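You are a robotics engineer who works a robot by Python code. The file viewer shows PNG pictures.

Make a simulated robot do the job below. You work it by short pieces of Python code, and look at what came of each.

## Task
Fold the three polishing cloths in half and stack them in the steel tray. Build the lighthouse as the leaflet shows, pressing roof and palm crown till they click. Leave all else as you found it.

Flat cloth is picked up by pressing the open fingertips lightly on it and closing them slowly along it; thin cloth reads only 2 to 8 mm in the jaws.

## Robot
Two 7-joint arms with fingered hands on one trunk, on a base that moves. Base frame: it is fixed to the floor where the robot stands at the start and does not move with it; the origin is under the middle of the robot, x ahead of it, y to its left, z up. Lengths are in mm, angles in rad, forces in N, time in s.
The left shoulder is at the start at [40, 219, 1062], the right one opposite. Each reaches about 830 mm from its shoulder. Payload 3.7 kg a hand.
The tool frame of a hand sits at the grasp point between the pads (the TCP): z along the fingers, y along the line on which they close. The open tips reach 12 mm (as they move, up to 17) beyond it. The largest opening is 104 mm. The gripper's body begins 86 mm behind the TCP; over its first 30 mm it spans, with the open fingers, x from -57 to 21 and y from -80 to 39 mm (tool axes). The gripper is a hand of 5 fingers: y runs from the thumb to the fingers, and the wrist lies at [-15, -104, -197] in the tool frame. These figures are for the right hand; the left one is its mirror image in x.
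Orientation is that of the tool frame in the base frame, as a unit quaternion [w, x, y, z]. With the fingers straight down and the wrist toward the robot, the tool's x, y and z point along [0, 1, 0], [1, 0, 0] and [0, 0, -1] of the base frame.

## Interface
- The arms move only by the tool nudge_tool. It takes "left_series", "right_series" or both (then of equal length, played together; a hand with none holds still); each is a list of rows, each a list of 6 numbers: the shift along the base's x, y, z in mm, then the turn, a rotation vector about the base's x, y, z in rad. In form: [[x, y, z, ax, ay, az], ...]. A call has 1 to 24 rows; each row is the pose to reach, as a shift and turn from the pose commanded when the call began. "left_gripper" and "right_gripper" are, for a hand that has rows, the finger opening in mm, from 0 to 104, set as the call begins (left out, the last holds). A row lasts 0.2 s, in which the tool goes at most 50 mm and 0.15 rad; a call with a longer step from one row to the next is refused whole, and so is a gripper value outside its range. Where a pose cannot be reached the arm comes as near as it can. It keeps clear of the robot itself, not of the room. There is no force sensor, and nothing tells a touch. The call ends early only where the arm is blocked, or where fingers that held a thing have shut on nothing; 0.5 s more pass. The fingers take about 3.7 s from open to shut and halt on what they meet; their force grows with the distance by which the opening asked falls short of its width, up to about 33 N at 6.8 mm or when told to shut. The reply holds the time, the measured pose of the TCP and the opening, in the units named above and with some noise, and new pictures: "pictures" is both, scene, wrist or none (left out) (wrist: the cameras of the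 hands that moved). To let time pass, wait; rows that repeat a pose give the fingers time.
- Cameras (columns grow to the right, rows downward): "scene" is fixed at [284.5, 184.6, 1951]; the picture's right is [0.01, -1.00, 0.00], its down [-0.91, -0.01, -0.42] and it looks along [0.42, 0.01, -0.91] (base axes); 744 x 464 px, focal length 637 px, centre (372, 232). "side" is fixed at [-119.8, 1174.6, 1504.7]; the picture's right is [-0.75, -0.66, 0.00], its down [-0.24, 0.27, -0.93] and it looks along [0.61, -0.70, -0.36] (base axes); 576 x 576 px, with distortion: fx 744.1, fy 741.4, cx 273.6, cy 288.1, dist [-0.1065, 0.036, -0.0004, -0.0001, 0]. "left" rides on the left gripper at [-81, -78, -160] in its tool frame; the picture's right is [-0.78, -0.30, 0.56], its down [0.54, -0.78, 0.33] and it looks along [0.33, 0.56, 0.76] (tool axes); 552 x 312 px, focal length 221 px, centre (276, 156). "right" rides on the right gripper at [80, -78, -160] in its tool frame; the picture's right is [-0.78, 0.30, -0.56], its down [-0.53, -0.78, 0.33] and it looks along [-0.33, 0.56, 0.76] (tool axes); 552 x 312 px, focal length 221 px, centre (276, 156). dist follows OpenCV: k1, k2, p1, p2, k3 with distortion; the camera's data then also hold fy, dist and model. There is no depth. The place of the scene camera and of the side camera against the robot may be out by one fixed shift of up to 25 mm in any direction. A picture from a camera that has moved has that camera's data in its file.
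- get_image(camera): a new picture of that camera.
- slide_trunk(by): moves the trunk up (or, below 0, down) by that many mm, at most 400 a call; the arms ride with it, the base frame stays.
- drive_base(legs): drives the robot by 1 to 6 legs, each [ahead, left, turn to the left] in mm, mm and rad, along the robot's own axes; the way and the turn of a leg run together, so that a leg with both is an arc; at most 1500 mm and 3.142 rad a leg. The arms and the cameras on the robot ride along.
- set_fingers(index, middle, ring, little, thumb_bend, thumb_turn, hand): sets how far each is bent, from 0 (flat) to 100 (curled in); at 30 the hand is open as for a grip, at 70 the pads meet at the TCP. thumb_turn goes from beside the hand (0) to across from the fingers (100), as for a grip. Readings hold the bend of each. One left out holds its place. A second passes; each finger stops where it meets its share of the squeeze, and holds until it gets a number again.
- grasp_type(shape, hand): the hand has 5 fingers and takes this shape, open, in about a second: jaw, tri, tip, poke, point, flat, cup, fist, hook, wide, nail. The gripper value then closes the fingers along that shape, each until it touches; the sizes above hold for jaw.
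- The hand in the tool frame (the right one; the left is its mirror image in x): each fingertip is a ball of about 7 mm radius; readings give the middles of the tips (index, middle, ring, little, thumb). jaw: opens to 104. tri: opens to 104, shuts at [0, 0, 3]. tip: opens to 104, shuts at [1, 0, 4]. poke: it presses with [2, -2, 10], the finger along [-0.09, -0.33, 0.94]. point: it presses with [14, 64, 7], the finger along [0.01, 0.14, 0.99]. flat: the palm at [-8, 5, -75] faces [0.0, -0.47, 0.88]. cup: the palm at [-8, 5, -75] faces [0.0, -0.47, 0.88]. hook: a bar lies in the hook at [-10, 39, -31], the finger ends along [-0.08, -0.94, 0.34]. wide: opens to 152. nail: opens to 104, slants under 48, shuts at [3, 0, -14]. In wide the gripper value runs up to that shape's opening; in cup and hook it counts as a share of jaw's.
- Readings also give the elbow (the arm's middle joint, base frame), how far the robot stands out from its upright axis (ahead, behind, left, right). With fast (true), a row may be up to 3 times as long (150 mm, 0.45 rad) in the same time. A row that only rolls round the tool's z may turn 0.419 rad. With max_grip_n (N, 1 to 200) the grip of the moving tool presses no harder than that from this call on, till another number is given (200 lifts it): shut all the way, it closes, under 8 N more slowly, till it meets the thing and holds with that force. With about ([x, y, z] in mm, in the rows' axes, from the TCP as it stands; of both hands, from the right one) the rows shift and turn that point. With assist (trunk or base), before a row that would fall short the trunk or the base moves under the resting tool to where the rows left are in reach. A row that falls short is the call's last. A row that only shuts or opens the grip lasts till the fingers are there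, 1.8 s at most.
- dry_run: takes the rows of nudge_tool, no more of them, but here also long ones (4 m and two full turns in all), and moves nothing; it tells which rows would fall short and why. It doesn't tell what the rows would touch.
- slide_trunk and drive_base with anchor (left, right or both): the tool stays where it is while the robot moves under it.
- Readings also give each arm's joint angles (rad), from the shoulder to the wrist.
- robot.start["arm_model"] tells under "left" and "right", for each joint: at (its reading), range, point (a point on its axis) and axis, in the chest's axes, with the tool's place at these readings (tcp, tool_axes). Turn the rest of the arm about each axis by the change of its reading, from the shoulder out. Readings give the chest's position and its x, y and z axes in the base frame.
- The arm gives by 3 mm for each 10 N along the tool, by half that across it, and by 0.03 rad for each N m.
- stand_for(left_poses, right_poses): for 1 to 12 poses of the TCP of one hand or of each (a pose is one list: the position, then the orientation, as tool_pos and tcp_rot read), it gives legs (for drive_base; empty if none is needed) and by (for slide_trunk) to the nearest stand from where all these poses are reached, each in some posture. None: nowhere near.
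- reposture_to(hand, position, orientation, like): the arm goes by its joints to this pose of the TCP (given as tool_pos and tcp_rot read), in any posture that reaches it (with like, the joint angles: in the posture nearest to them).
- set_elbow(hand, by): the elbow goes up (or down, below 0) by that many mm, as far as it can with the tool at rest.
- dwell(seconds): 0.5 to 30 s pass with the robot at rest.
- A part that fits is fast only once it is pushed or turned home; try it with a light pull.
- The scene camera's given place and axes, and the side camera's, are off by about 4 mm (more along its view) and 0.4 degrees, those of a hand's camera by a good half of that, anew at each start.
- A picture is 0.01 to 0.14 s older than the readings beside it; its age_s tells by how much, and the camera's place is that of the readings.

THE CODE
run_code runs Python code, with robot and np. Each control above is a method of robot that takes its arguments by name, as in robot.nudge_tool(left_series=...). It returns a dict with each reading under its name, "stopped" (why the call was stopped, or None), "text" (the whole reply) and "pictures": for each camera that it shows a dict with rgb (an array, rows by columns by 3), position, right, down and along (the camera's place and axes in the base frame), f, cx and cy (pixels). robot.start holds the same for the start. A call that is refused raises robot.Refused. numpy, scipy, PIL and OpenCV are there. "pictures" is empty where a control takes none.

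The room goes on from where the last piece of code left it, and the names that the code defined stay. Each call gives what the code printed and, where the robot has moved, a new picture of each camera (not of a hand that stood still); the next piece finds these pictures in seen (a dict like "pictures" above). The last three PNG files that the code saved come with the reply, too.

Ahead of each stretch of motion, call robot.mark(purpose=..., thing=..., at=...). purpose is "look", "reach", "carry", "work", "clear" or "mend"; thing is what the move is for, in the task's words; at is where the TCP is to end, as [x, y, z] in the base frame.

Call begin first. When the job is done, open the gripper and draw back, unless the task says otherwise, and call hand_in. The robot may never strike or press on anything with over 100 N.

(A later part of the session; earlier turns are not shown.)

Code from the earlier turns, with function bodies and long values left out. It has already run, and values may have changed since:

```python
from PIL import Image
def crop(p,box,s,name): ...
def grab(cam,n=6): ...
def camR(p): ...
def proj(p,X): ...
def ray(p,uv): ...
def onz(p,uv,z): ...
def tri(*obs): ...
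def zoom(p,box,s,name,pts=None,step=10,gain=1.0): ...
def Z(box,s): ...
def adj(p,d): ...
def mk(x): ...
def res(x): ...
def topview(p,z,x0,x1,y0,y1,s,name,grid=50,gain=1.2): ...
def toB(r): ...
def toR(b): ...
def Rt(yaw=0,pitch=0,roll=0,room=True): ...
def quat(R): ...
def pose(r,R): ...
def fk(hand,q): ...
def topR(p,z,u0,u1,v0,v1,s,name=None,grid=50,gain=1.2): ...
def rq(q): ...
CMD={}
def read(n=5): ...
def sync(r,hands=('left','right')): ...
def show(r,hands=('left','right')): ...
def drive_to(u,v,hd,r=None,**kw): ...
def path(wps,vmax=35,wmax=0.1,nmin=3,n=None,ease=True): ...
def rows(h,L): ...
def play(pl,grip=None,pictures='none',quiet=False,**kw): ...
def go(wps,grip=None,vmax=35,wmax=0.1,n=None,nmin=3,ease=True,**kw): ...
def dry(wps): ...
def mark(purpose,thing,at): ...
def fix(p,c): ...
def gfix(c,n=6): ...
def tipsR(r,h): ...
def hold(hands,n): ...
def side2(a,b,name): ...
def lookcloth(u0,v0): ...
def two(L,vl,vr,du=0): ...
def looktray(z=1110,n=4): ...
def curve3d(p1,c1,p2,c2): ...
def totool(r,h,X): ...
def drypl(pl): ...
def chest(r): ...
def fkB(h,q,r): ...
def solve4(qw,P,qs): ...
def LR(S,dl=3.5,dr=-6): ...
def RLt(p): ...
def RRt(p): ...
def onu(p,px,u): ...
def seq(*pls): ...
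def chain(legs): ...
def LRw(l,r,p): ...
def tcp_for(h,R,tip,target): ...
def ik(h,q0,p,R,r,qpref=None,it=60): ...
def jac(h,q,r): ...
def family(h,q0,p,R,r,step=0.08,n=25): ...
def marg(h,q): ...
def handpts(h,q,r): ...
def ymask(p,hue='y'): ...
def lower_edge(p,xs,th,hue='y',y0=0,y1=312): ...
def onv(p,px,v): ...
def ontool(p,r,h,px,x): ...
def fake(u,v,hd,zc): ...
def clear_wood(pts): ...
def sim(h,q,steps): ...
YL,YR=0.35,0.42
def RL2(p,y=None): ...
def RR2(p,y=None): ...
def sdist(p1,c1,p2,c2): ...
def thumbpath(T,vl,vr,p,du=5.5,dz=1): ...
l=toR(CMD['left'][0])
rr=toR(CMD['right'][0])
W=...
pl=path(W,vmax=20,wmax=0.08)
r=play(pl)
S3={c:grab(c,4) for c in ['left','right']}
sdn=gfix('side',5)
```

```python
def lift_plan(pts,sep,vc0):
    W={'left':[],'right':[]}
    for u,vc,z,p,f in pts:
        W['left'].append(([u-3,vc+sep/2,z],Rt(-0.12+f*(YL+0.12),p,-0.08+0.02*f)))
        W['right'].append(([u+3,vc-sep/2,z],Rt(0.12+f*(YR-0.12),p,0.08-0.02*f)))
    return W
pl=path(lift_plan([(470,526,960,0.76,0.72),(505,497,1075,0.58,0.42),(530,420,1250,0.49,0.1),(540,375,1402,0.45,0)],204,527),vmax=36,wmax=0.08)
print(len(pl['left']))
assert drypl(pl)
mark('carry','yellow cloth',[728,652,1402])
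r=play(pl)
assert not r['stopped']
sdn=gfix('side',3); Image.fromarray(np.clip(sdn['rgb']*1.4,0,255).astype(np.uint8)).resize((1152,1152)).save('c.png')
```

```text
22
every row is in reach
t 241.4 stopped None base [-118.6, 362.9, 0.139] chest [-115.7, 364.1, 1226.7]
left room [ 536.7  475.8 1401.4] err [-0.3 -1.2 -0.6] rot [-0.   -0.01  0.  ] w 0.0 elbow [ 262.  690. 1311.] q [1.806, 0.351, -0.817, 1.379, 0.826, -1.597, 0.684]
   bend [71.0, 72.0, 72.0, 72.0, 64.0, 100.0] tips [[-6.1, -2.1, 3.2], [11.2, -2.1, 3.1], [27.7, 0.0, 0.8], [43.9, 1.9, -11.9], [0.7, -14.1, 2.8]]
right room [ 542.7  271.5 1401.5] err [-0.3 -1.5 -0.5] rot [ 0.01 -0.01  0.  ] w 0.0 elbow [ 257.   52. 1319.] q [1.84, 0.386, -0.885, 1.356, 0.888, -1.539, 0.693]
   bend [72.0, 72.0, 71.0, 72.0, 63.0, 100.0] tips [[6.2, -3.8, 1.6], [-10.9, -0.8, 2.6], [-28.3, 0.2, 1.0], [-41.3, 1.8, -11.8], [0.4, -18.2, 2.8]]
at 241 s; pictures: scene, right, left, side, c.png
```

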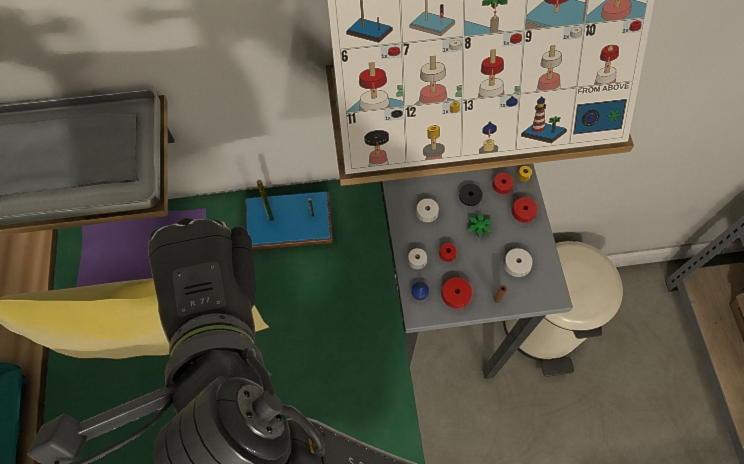

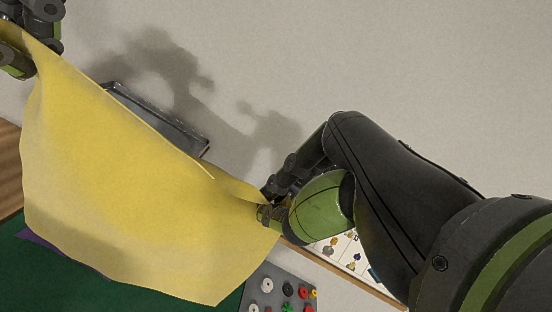

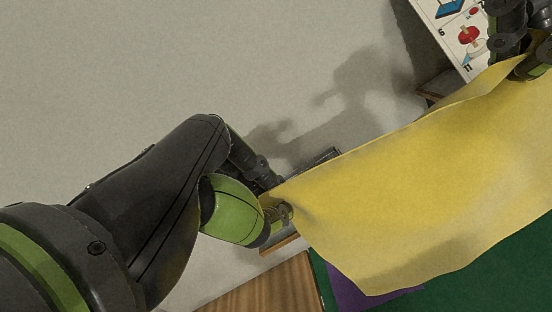

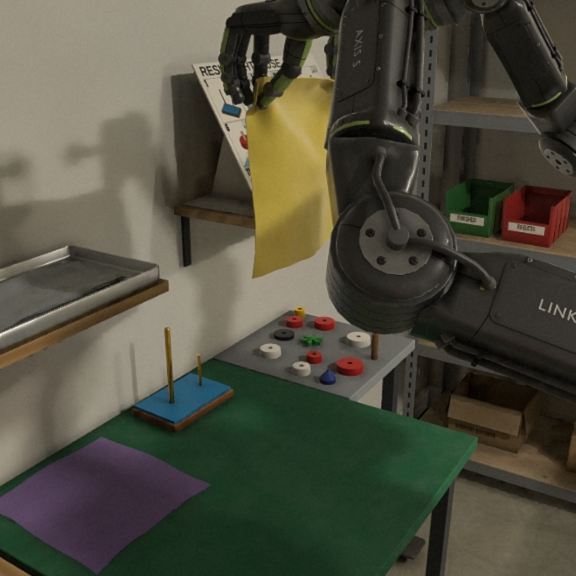

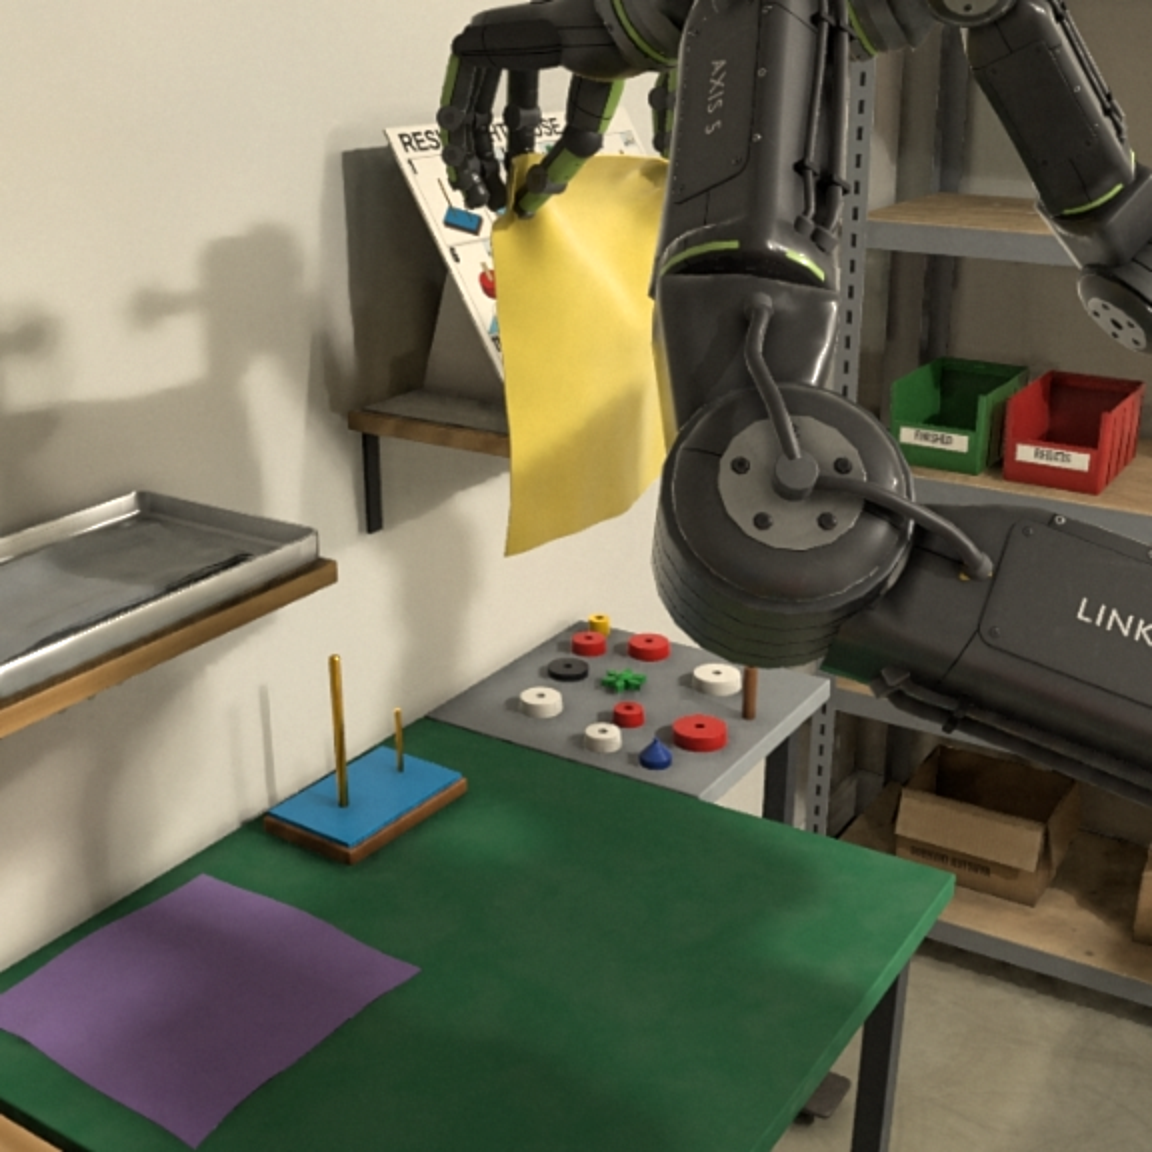

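```python
S={c:grab(c,4) for c in ['left','right']}; L,Rr=LR(S); s=gfix('scene',3)
print('left corner',toR(tri((L,(368,296)),(sdn,(253,277.5)))[0]),toR(tri((Rr,(28,227)),(sdn,(253,277.5)))[0]))
print('right corner',toR(tri((Rr,(216,306)),(s,(269,327)))[0]))
eR=[(28,227),(60,248),(90,268),(110,280),(150,288),(185,297),(216,306)]; eL=[(368,296),(400,290),(430,279),(460,269),(490,246),(520,227),(550,210)]
eS=[(253,277.5),(270,271),(290,264),(311,257),(322,247),(331,238)]
print(sdist(sdn,eS,Rr,eR)); print(sdist(sdn,eS,L,eL))
print('top edge',toR(tri((L,(262,193)),(sdn,(257,78)))[0]),[onv(sdn,q,v).round(0) for q,v in (((257,78),495),((247,113),500))])
zoom(S['right'],(0,0,330,312),3.3,'a.png',gain=1.2); zoom(S['left'],(222,0,552,312),3.3,'b.png',gain=1.2)
r=robot.drive_base(legs=[drive_to(123,552,0)]); show(r); sync(r)
```

```text
left corner [ 538.95  480.73 1182.5 ] [ 540.21  470.86 1176.4 ]
right corner [ 530.32  231.75 1214.6 ]
[([540.2, 470.9, 1176.4], 7.6), ([531.6, 451.9, 1182.9], 0.0), ([526.7, 413.0, 1181.8], 0.0), ([521.9, 368.7, 1179.8], 0.0), ([522.0, 339.6, 1185.9], 0.0), ([528.0, 304.2, 1188.6], 0.0)]
[([540.4, 476.3, 1180.1], 0.0), ([533.6, 448.9, 1181.7], 0.0), ([530.5, 407.1, 1179.5], 0.0), ([533.4, 349.2, 1172.3], 0.0), ([539.2, 309.5, 1174.9], 0.0), ([539.7, 283.1, 1181.3], 0.1)]
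top edge [ 528.5   480.36 1420.5 ] [array([ 517.,  495., 1421.]), array([ 528.,  500., 1383.])]
t 243.9 stopped None base [44.7, 563.7, 0.141] chest [48.9, 565.2, 1226.6]
left room [ 726.8  653.1 1401.1] err [189.8 176.1  -0.9] rot [0. 0. 0.] w 0.0 elbow [ 452.  866. 1312.] q [1.81, 0.349, -0.817, 1.375, 0.833, -1.602, 0.677]
   bend [71.0, 72.0, 72.0, 72.0, 64.0, 100.0] tips [[-6.1, -2.1, 3.2], [11.2, -2.1, 3.1], [27.7, 0.0, 0.8], [43.9, 1.9, -11.9], [0.7, -14.1, 2.8]]
right room [ 733.6  448.7 1401.1] err [190.6 175.7  -0.9] rot [-0.  0. -0.] w 0.0 elbow [ 446.  230. 1321.] q [1.845, 0.38, -0.887, 1.346, 0.892, -1.546, 0.689]
   bend [72.0, 72.0, 71.0, 72.0, 63.0, 100.0] tips [[6.2, -3.8, 1.6], [-10.9, -0.8, 2.6], [-28.3, 0.2, 1.0], [-41.3, 1.8, -11.8], [0.4, -18.2, 2.8]]
at 244 s; pictures: scene, right, left, side, a.png, b.png
```

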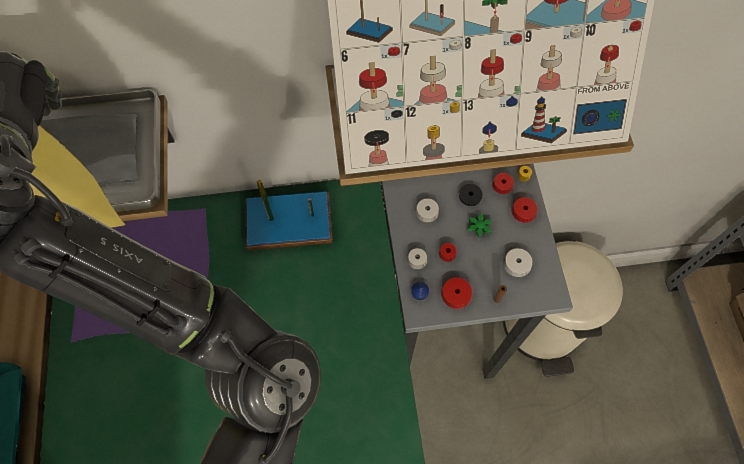

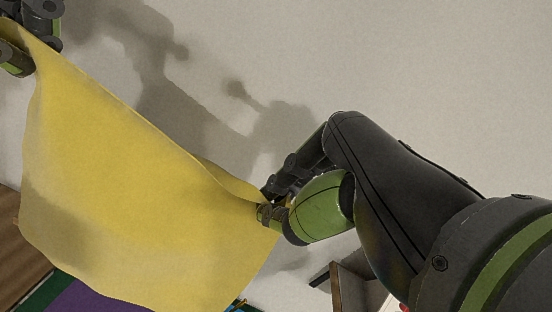

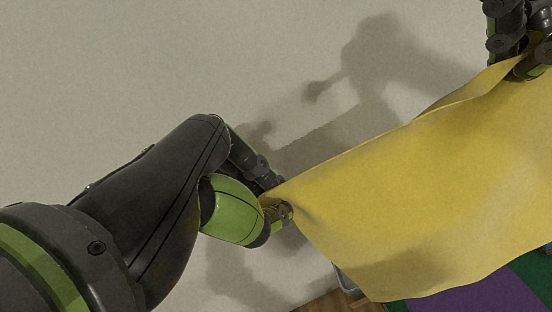

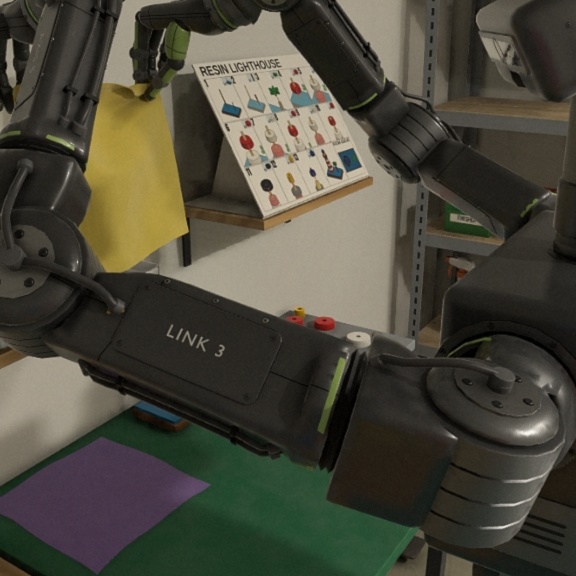

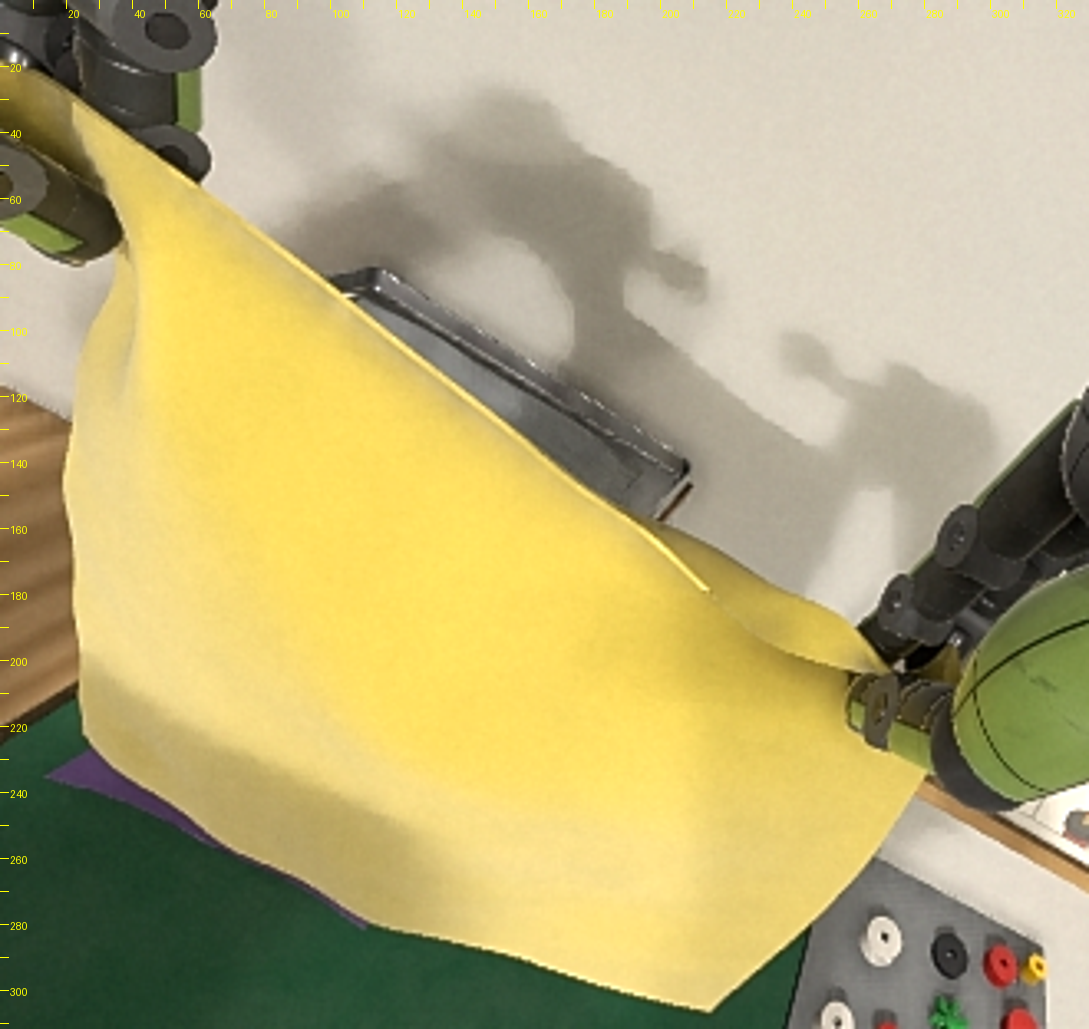

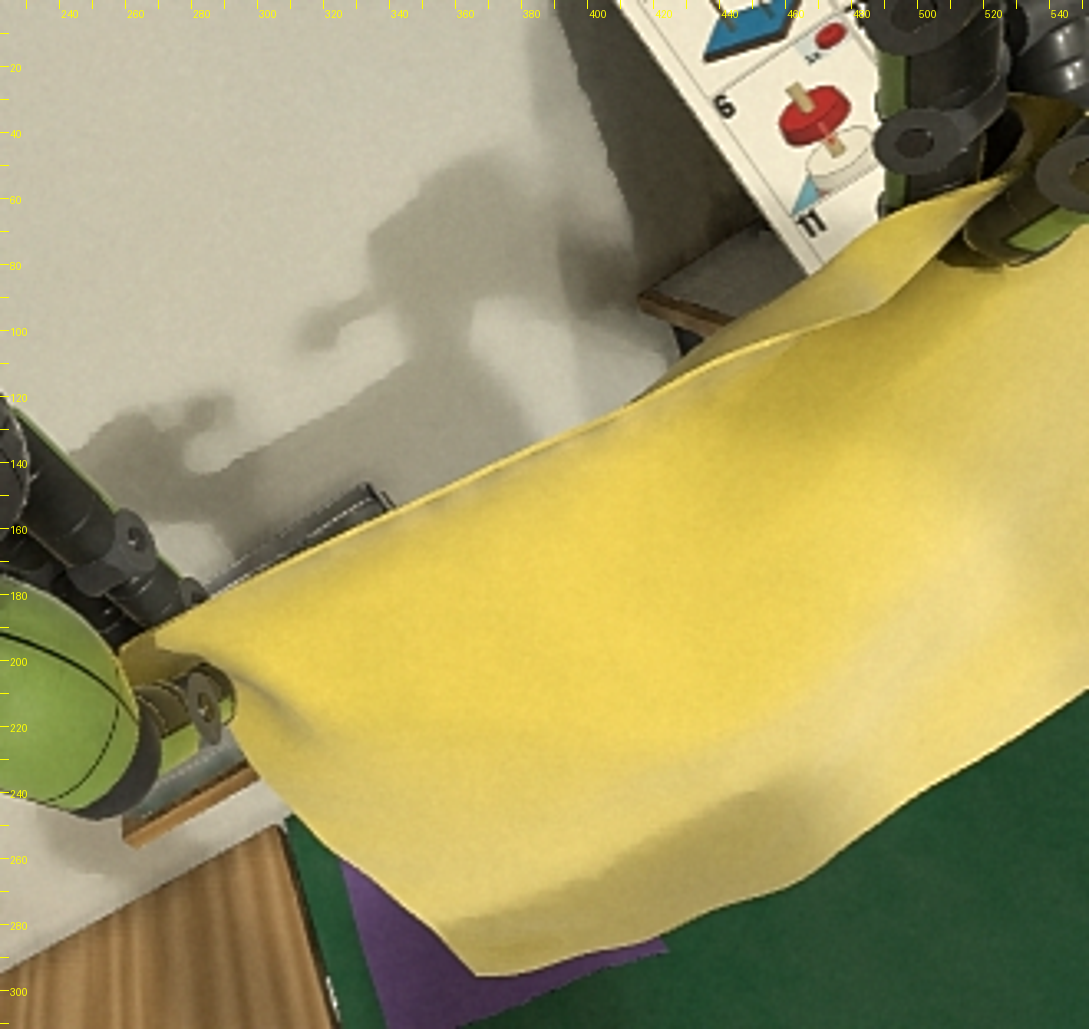

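```python
S={c:grab(c,4) for c in ['left','right']}; L,Rr=LR(S); s=gfix('scene',3); sdn=gfix('side',3)
zoom(sdn,(60,60,220,290),4,'a.png',gain=1.4); zoom(s,(0,100,170,250),5,'b.png',gain=1.3)
side2(zoom(S['right'],(0,150,300,312),2.4,'c.png'),zoom(S['left'],(252,150,552,312),2.4,'c.png'),'c.png')
X,e=tri((sdn,(188,231)),(s,(125,224))); print(toR(X),e)
X,e=tri((L,(370,302)),(Rr,(20,228))); print(toR(X),e)
```

```text
[ 697.06  410.21 1198.9 ] [0.2, 0.2]
[ 742.08  668.98 1126.9 ] [1.8, 1.8]
at 247 s; pictures: a.png, b.png, c.png
```

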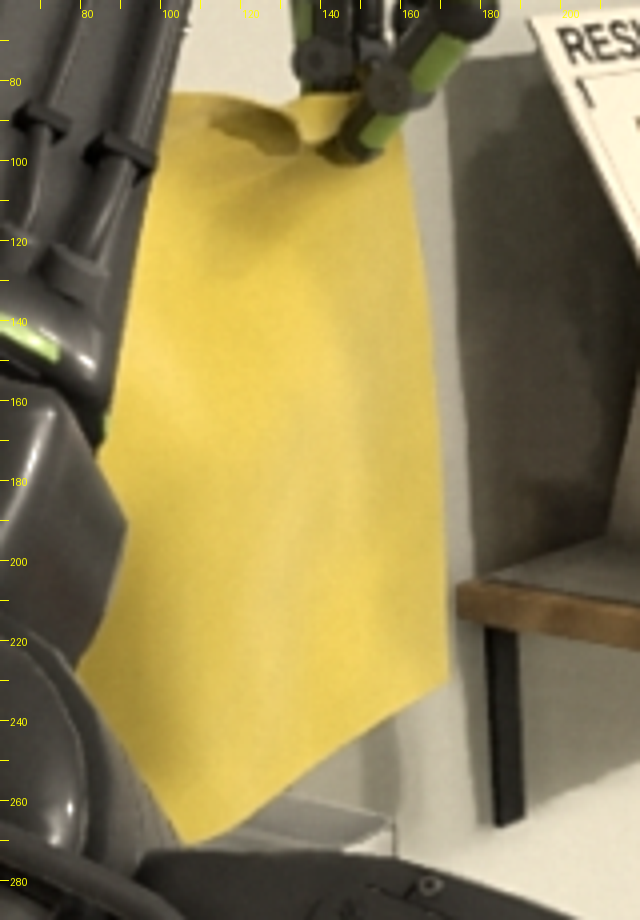

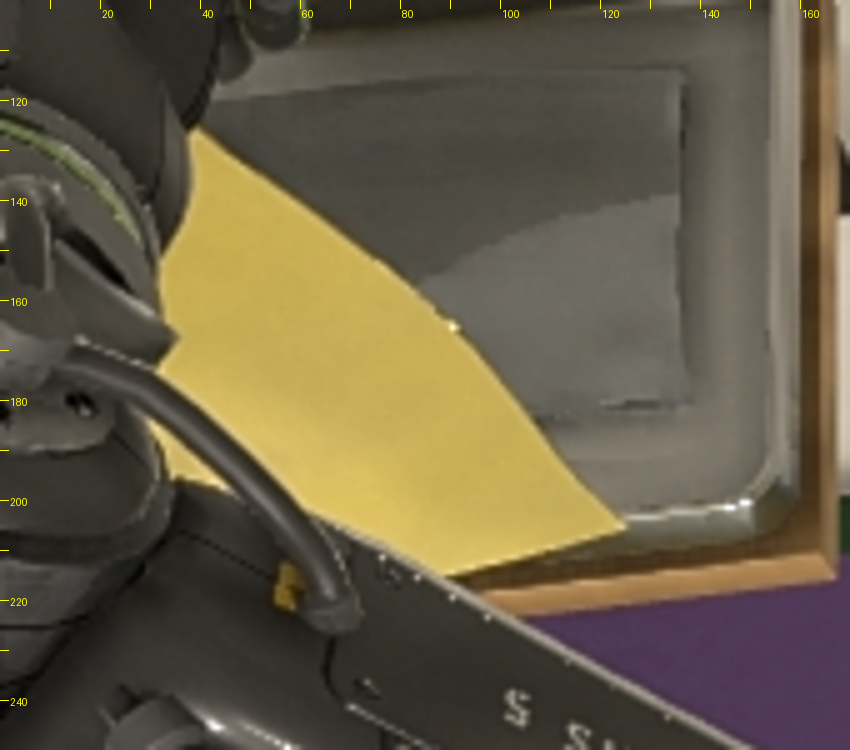

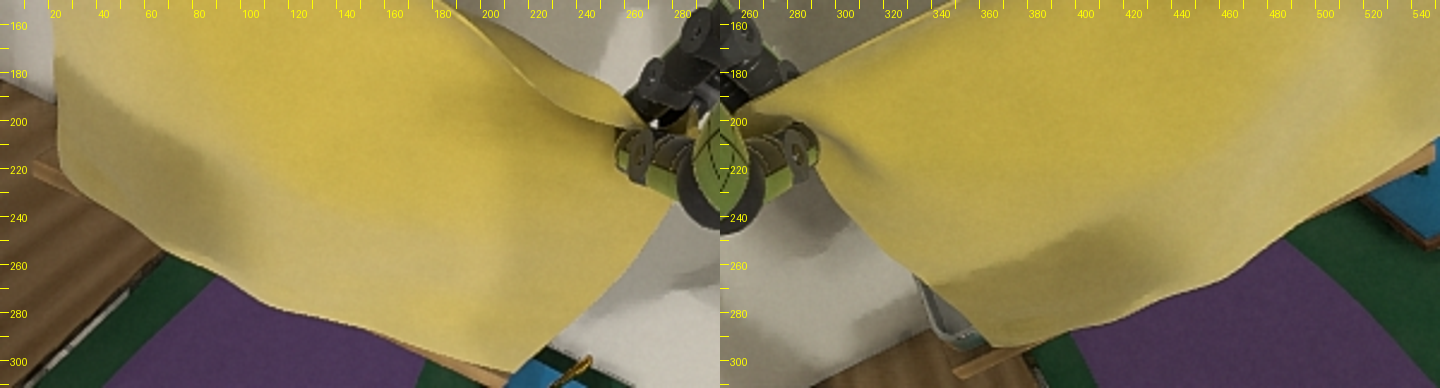

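```python
S={c:grab(c,2) for c in ['left','right']}; L,Rr=LR(S); s=gfix('scene',2); sdn=gfix('side',2)
zoom(sdn,(60,60,220,290),4,'a.png',gain=1.4); zoom(s,(0,100,170,250),5,'b.png',gain=1.3)
side2(zoom(S['right'],(0,150,300,312),2.4,'c.png'),zoom(S['left'],(252,150,552,312),2.4,'c.png'),'c.png')
X,e=tri((sdn,(171.5,230.5)),(s,(125,205))); print(toR(X),e)
X,e=tri((sdn,(171.5,230.5)),(s,(125,205)),(Rr,(214,305))); print(toR(X),e)
eR=[(26,222),(45,237),(68,254),(90,264),(112,278),(150,286),(185,297),(214,305)]; eL=[(366,294),(400,288),(420,283),(440,273),(462,265),(490,244),(520,226),(550,208)]
eS=[(107,271),(120,264),(135,253),(150,243),(171.5,230.5)]
print(sdist(sdn,eS,Rr,eR)); print(sdist(sdn,eS[:3],L,eL))
```

```text
[ 726.3   412.11 1195.8 ] [0.5, 0.5]
[ 725.35  408.91 1196.9 ] [3.0, 2.9, 5.0]
[([714.1, 552.2, 1178.5], 0.1), ([709.9, 532.5, 1183.0], 0.1), ([714.5, 499.3, 1188.0], 0.0), ([717.4, 466.4, 1192.6], 0.1), ([722.1, 416.1, 1197.1], 0.0)]
[([719.0, 547.6, 1176.2], 0.0), ([721.0, 521.8, 1177.9], 0.0), ([723.6, 490.1, 1183.8], 0.1)]
at 247 s; pictures: a.png, b.png, c.png
```

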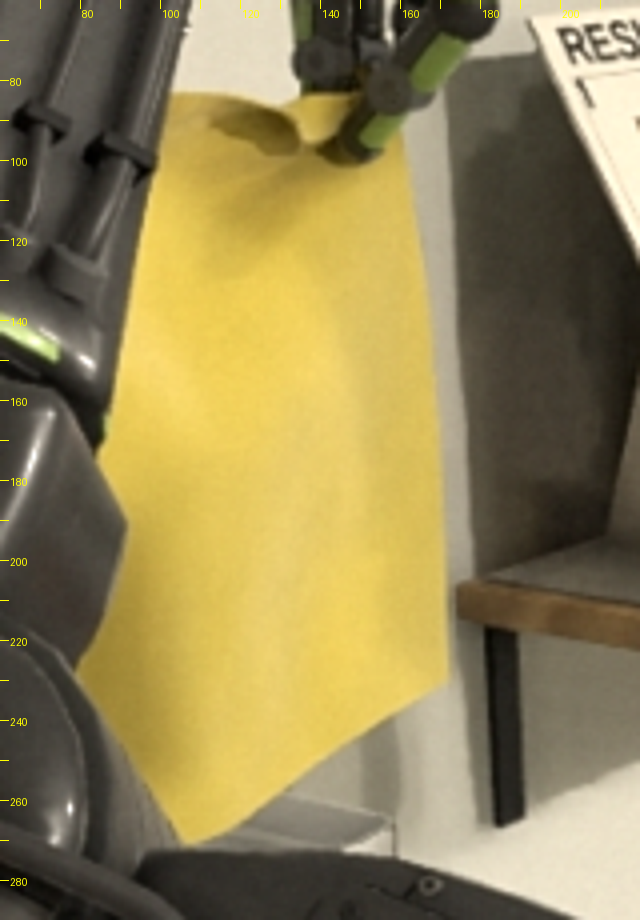

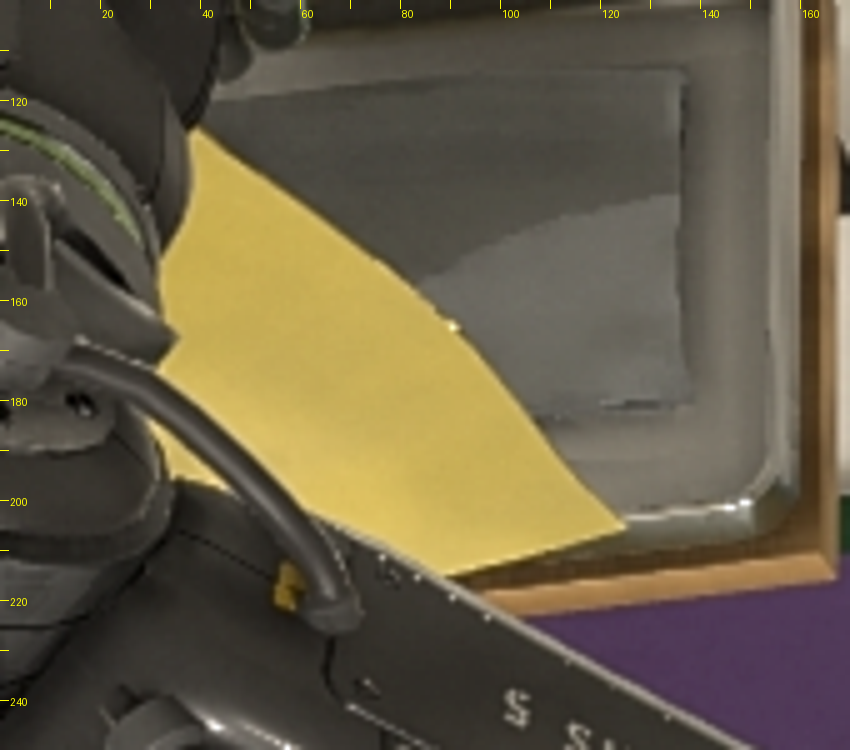

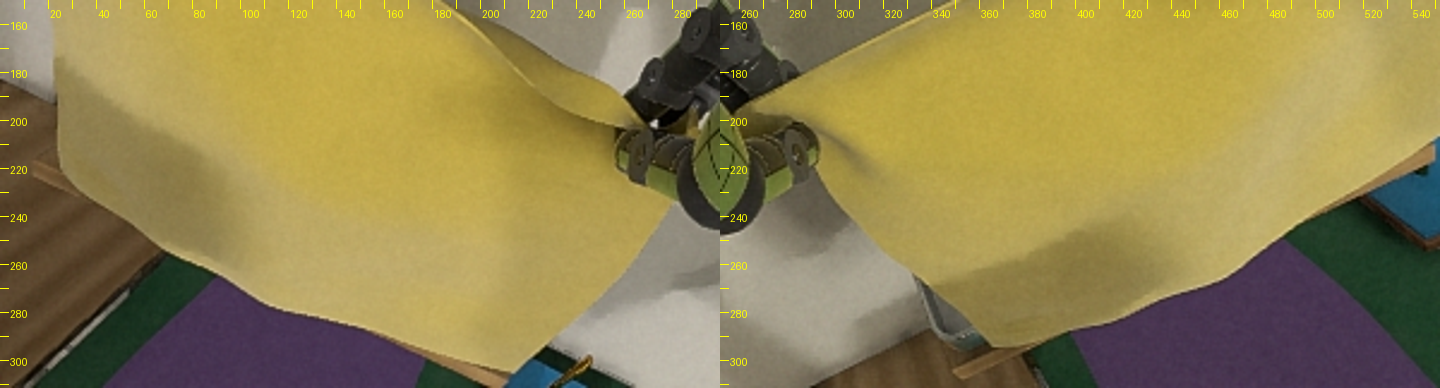

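```python
def lay(P,vl,vr,dzr):
    return {'left':[([u-3.5,vl,z],RLt(p)) for u,z,p in P],'right':[([u+3.5,vr,z+dzr],RRt(p)) for u,z,p in P]}
pl=path(lay([(795,1386,0.47),(817,1347,0.5),(829,1329,0.51),(879,1279,0.55),(918,1232,0.56),(923,1212,0.55)],654,450,-14),vmax=20)
print(len(pl['left']))
assert drypl(pl)
mark('work','yellow cloth',[919,654,1212])
r=play(pl)
S=looktray(1113)
```

```text
19
every row is in reach
t 252.1 stopped None base [44.6, 563.6, 0.141] chest [49.1, 564.1, 1228.5]
left room [ 918.9  652.7 1212.8] err [-0.6 -1.3  0.8] rot [ 0.  0. -0.] w 0.0 elbow [ 476.  813. 1224.] q [1.515, 0.183, -0.916, 0.798, 0.625, -0.838, 0.503]
   bend [71.0, 72.0, 72.0, 72.0, 64.0, 100.0] tips [[-6.1, -2.1, 3.2], [11.2, -2.1, 3.1], [27.7, 0.0, 0.8], [43.9, 1.9, -11.9], [0.7, -14.1, 2.8]]
right room [ 925.4  449.8 1199.3] err [-1.1 -0.2  1.3] rot [ 0.   -0.01  0.  ] w 0.0 elbow [ 476.  290. 1223.] q [1.518, 0.187, -0.986, 0.763, 0.66, -0.777, 0.527]
   bend [72.0, 72.0, 71.0, 72.0, 63.0, 100.0] tips [[6.2, -3.8, 1.6], [-10.9, -0.8, 2.6], [-28.3, 0.2, 1.0], [-41.3, 1.8, -11.8], [0.4, -18.2, 2.8]]
at 252 s; pictures: scene, right, left, side, a.png, b.png
```

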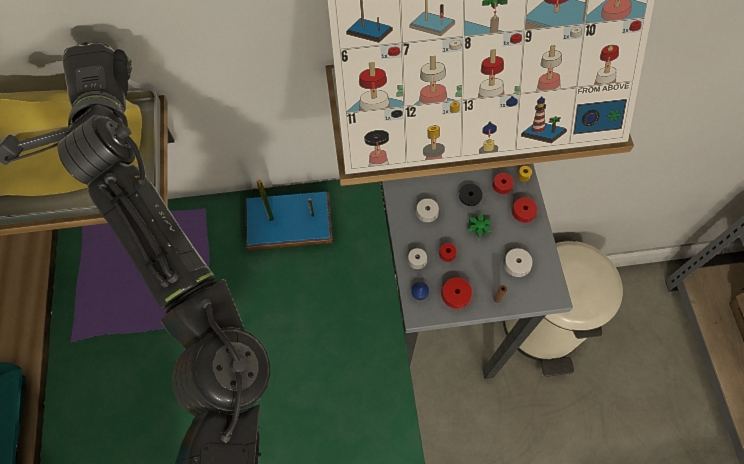

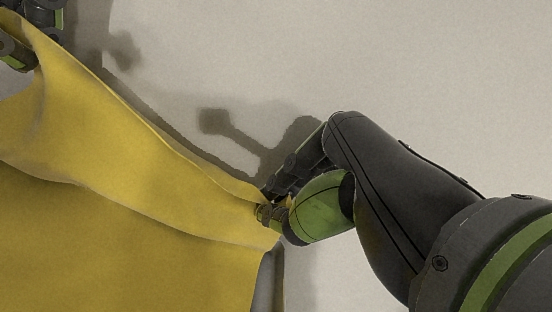

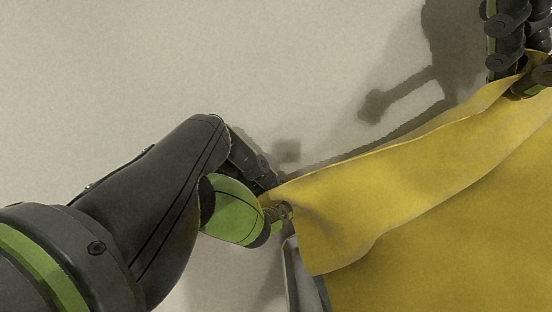

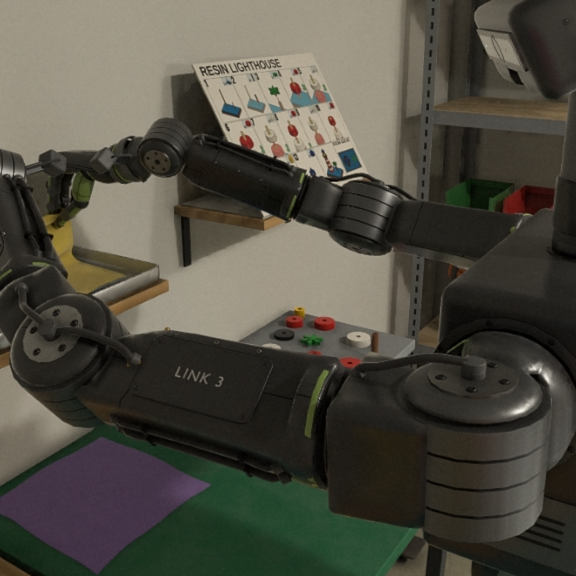

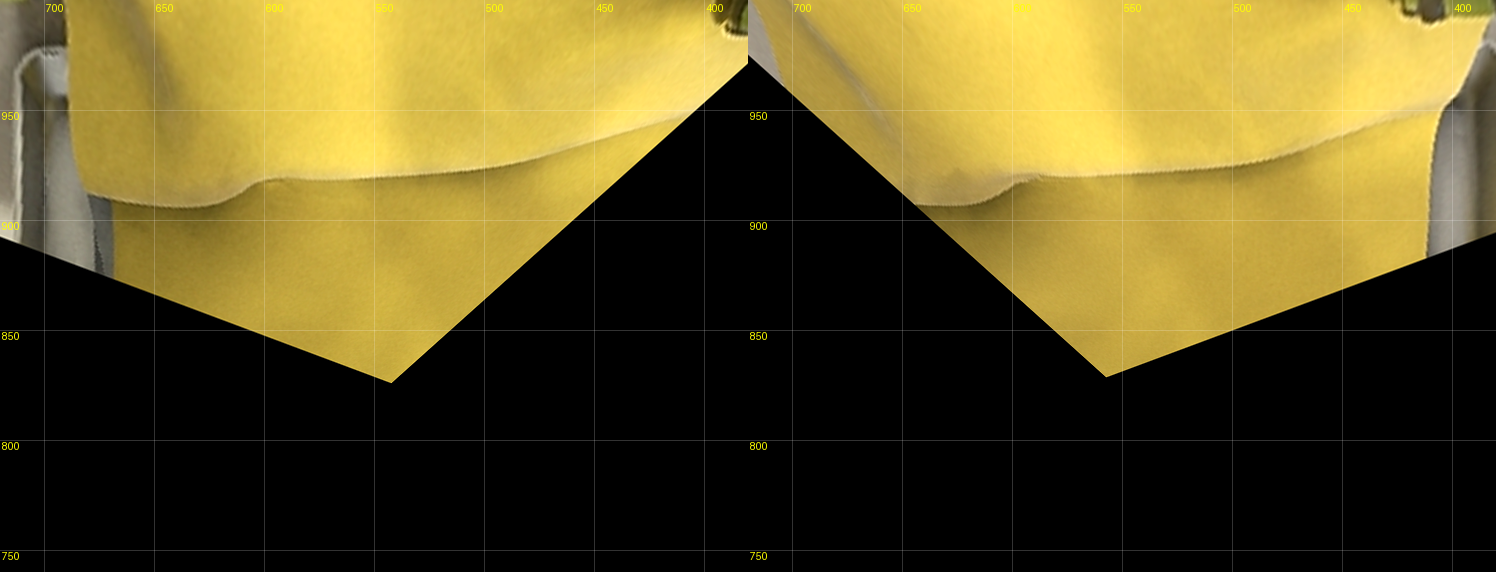

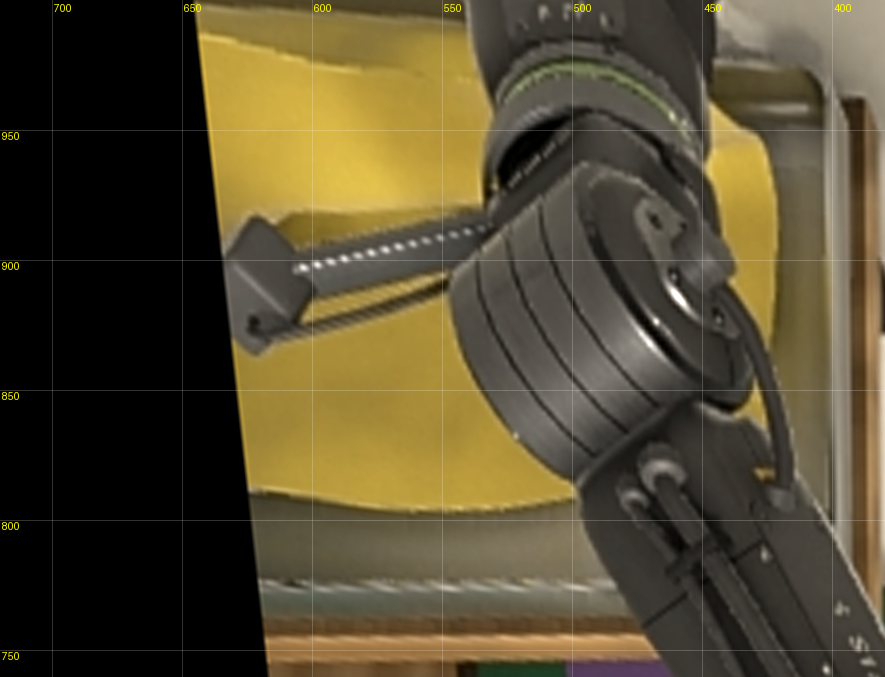

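```python
W={'left':[([937,653,1214],RLt(0.7)),([933,652,1202],RLt(0.7)),([897,651,1166],RLt(0.66)),([866,650,1138],RLt(0.6))],
   'right':[([944,449,1200],RRt(0.7)),([941,448,1189],RRt(0.7)),([912,447,1160],RRt(0.66)),([886,446,1139],RRt(0.6))]}
pl=path(W,vmax=15)
print(len(pl['left']))
assert drypl(pl)
mark('work','yellow cloth',[866,650,1138])
r=play(pl)
S=looktray(1114)
zoom(S['left'],(150,30,552,312),3,'c.png',gain=1.2)
```

```text
12
every row is in reach
t 255.7 stopped None base [44.6, 563.6, 0.141] chest [48.5, 564.0, 1226.6]
left room [ 864.1  649.4 1138.8] err [-1.9 -0.6  0.8] rot [ 0.  0. -0.] w 0.0 elbow [ 451.  870. 1143.] q [1.25, 0.365, -0.935, 1.295, 0.375, -0.911, 0.796]
   bend [71.0, 72.0, 72.0, 72.0, 64.0, 100.0] tips [[-6.1, -2.1, 3.2], [11.2, -2.1, 3.1], [27.7, 0.0, 0.8], [43.9, 1.9, -11.9], [0.7, -14.1, 2.8]]
right room [ 885.   445.3 1139.2] err [-1.  -0.7  0.2] rot [ 0.01 -0.   -0.  ] w 0.0 elbow [ 456.  236. 1159.] q [1.311, 0.36, -1.007, 1.176, 0.431, -0.819, 0.803]
   bend [72.0, 72.0, 71.0, 72.0, 63.0, 100.0] tips [[6.2, -3.8, 1.6], [-10.9, -0.8, 2.6], [-28.3, 0.2, 1.0], [-41.3, 1.8, -11.8], [0.4, -18.2, 2.8]]
at 256 s; pictures: scene, right, left, side, a.png, b.png, c.png
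```

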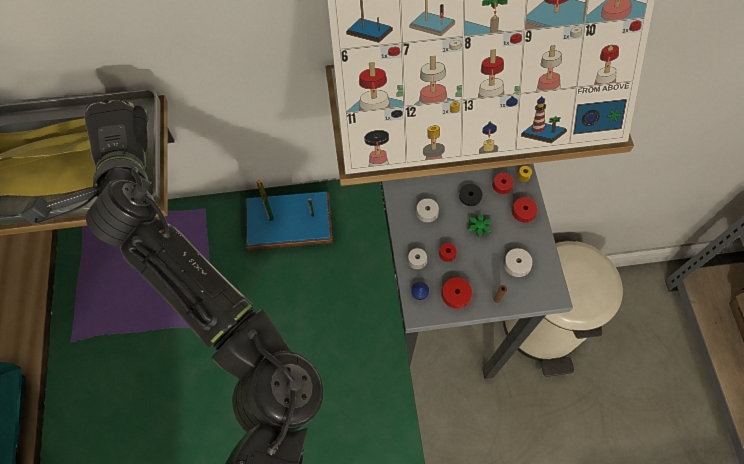

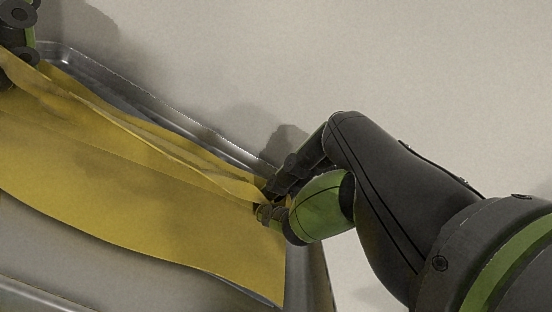

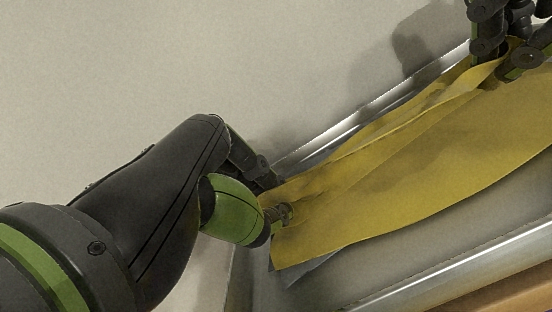

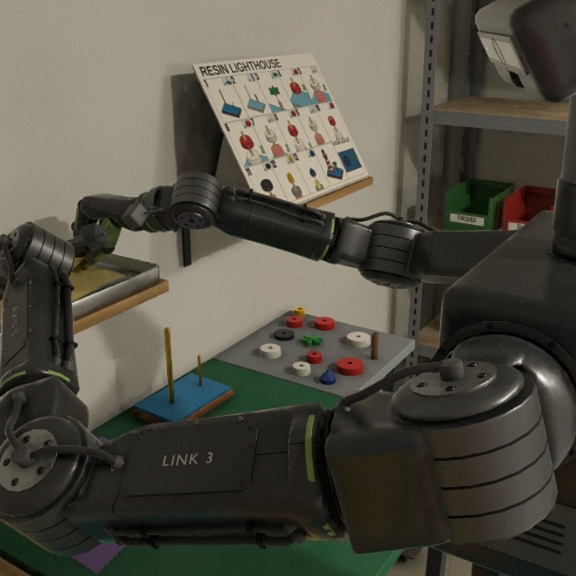

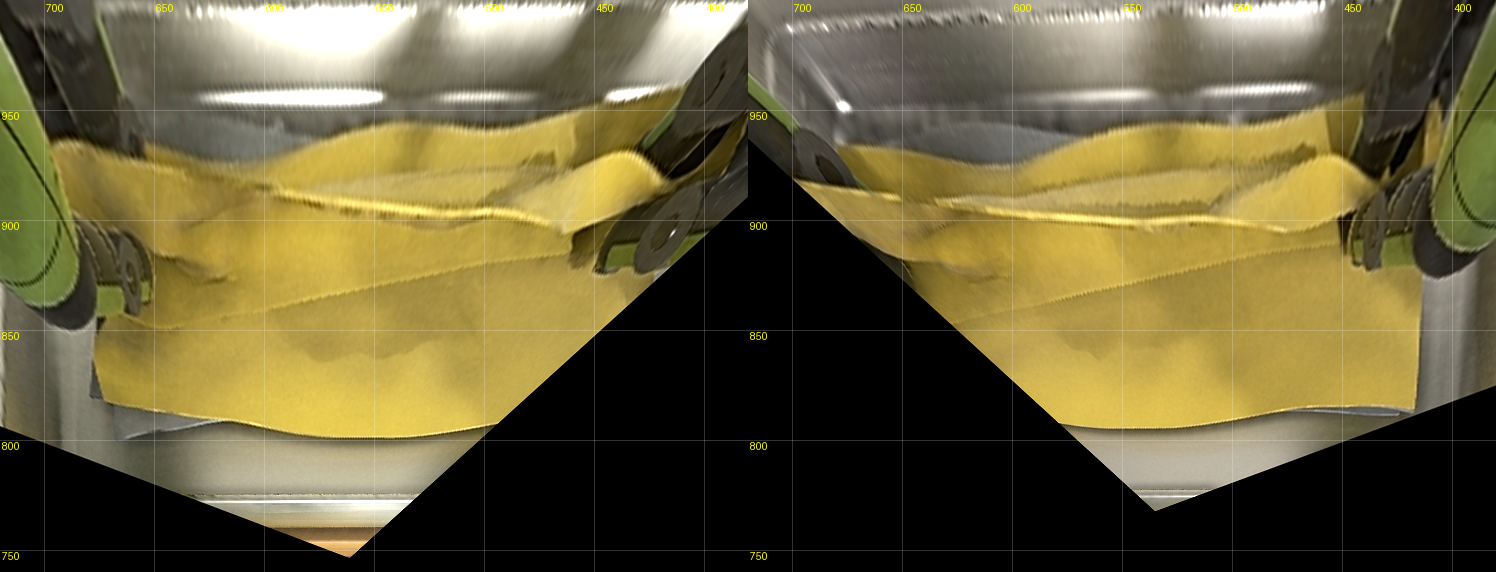

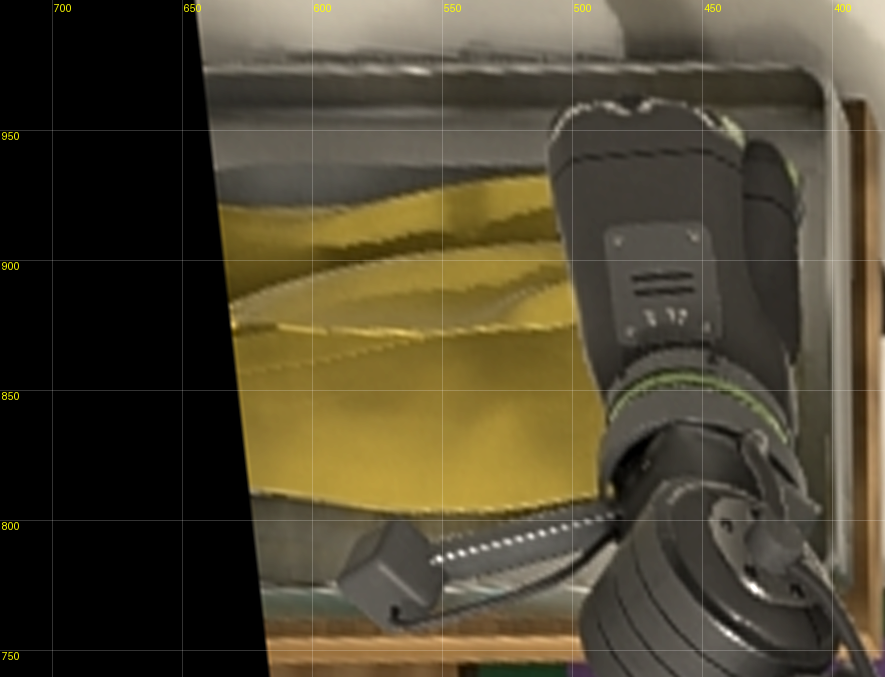

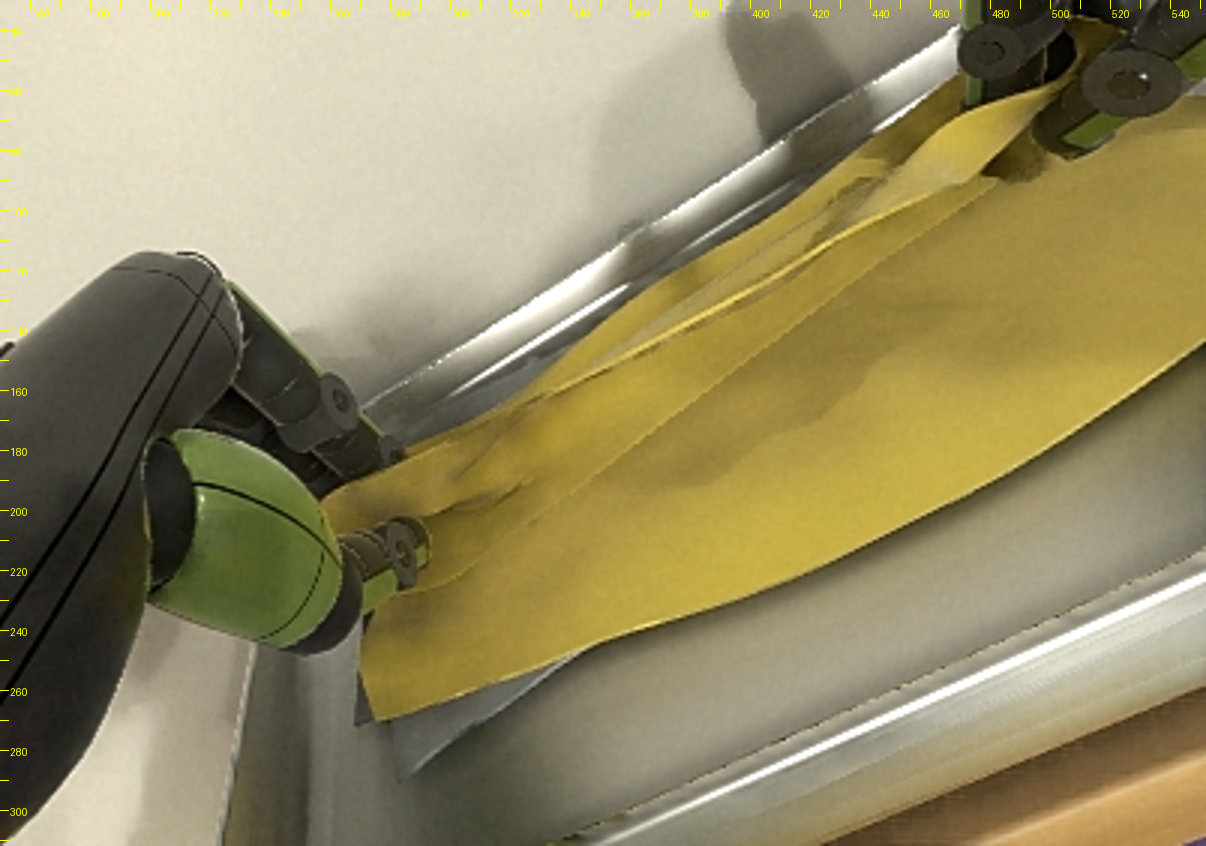

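```python
W={'left':[([905,649,1185],RLt(0.7)),([939,648,1229],RLt(0.76)),([942,649,1205],RLt(0.76))],
   'right':[([916,446,1168],RRt(0.7)),([944,447,1200],RRt(0.76)),([946,447,1191],RRt(0.76))]}
pl=chain([({h:W[h][:2] for h in W},dict(vmax=22)),({h:W[h][2:] for h in W},dict(n=4))])
assert drypl(pl)
mark('mend','yellow cloth',[942,649,1205])
r=play(pl)
S=looktray(1114)
zoom(S['left'],(200,60,552,312),3,'c.png',gain=1.2)
```

```text
every row is in reach
t 258.2 stopped None base [44.6, 563.6, 0.141] chest [49.1, 563.9, 1226.6]
left room [ 940.7  648.4 1206.2] err [-1.3 -0.6  1.2] rot [ 0.   -0.    0.01] w 0.0 elbow [ 474.  812. 1190.] q [1.414, 0.18, -0.897, 0.834, 0.333, -0.62, 0.705]
   bend [71.0, 72.0, 72.0, 72.0, 64.0, 100.0] tips [[-6.1, -2.1, 3.2], [11.2, -2.1, 3.1], [27.7, 0.0, 0.8], [43.9, 1.9, -11.9], [0.7, -14.1, 2.8]]
right room [ 945.9  445.8 1191. ] err [-0.1 -1.2  0. ] rot [-0. -0.  0.] w 0.0 elbow [ 473.  285. 1191.] q [1.422, 0.204, -0.977, 0.803, 0.38, -0.555, 0.733]
   bend [72.0, 72.0, 71.0, 72.0, 63.0, 100.0] tips [[6.2, -3.8, 1.6], [-10.9, -0.8, 2.6], [-28.3, 0.2, 1.0], [-41.3, 1.8, -11.8], [0.4, -18.2, 2.8]]
at 258 s; pictures: scene, right, left, side, a.png, b.png, c.png
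```

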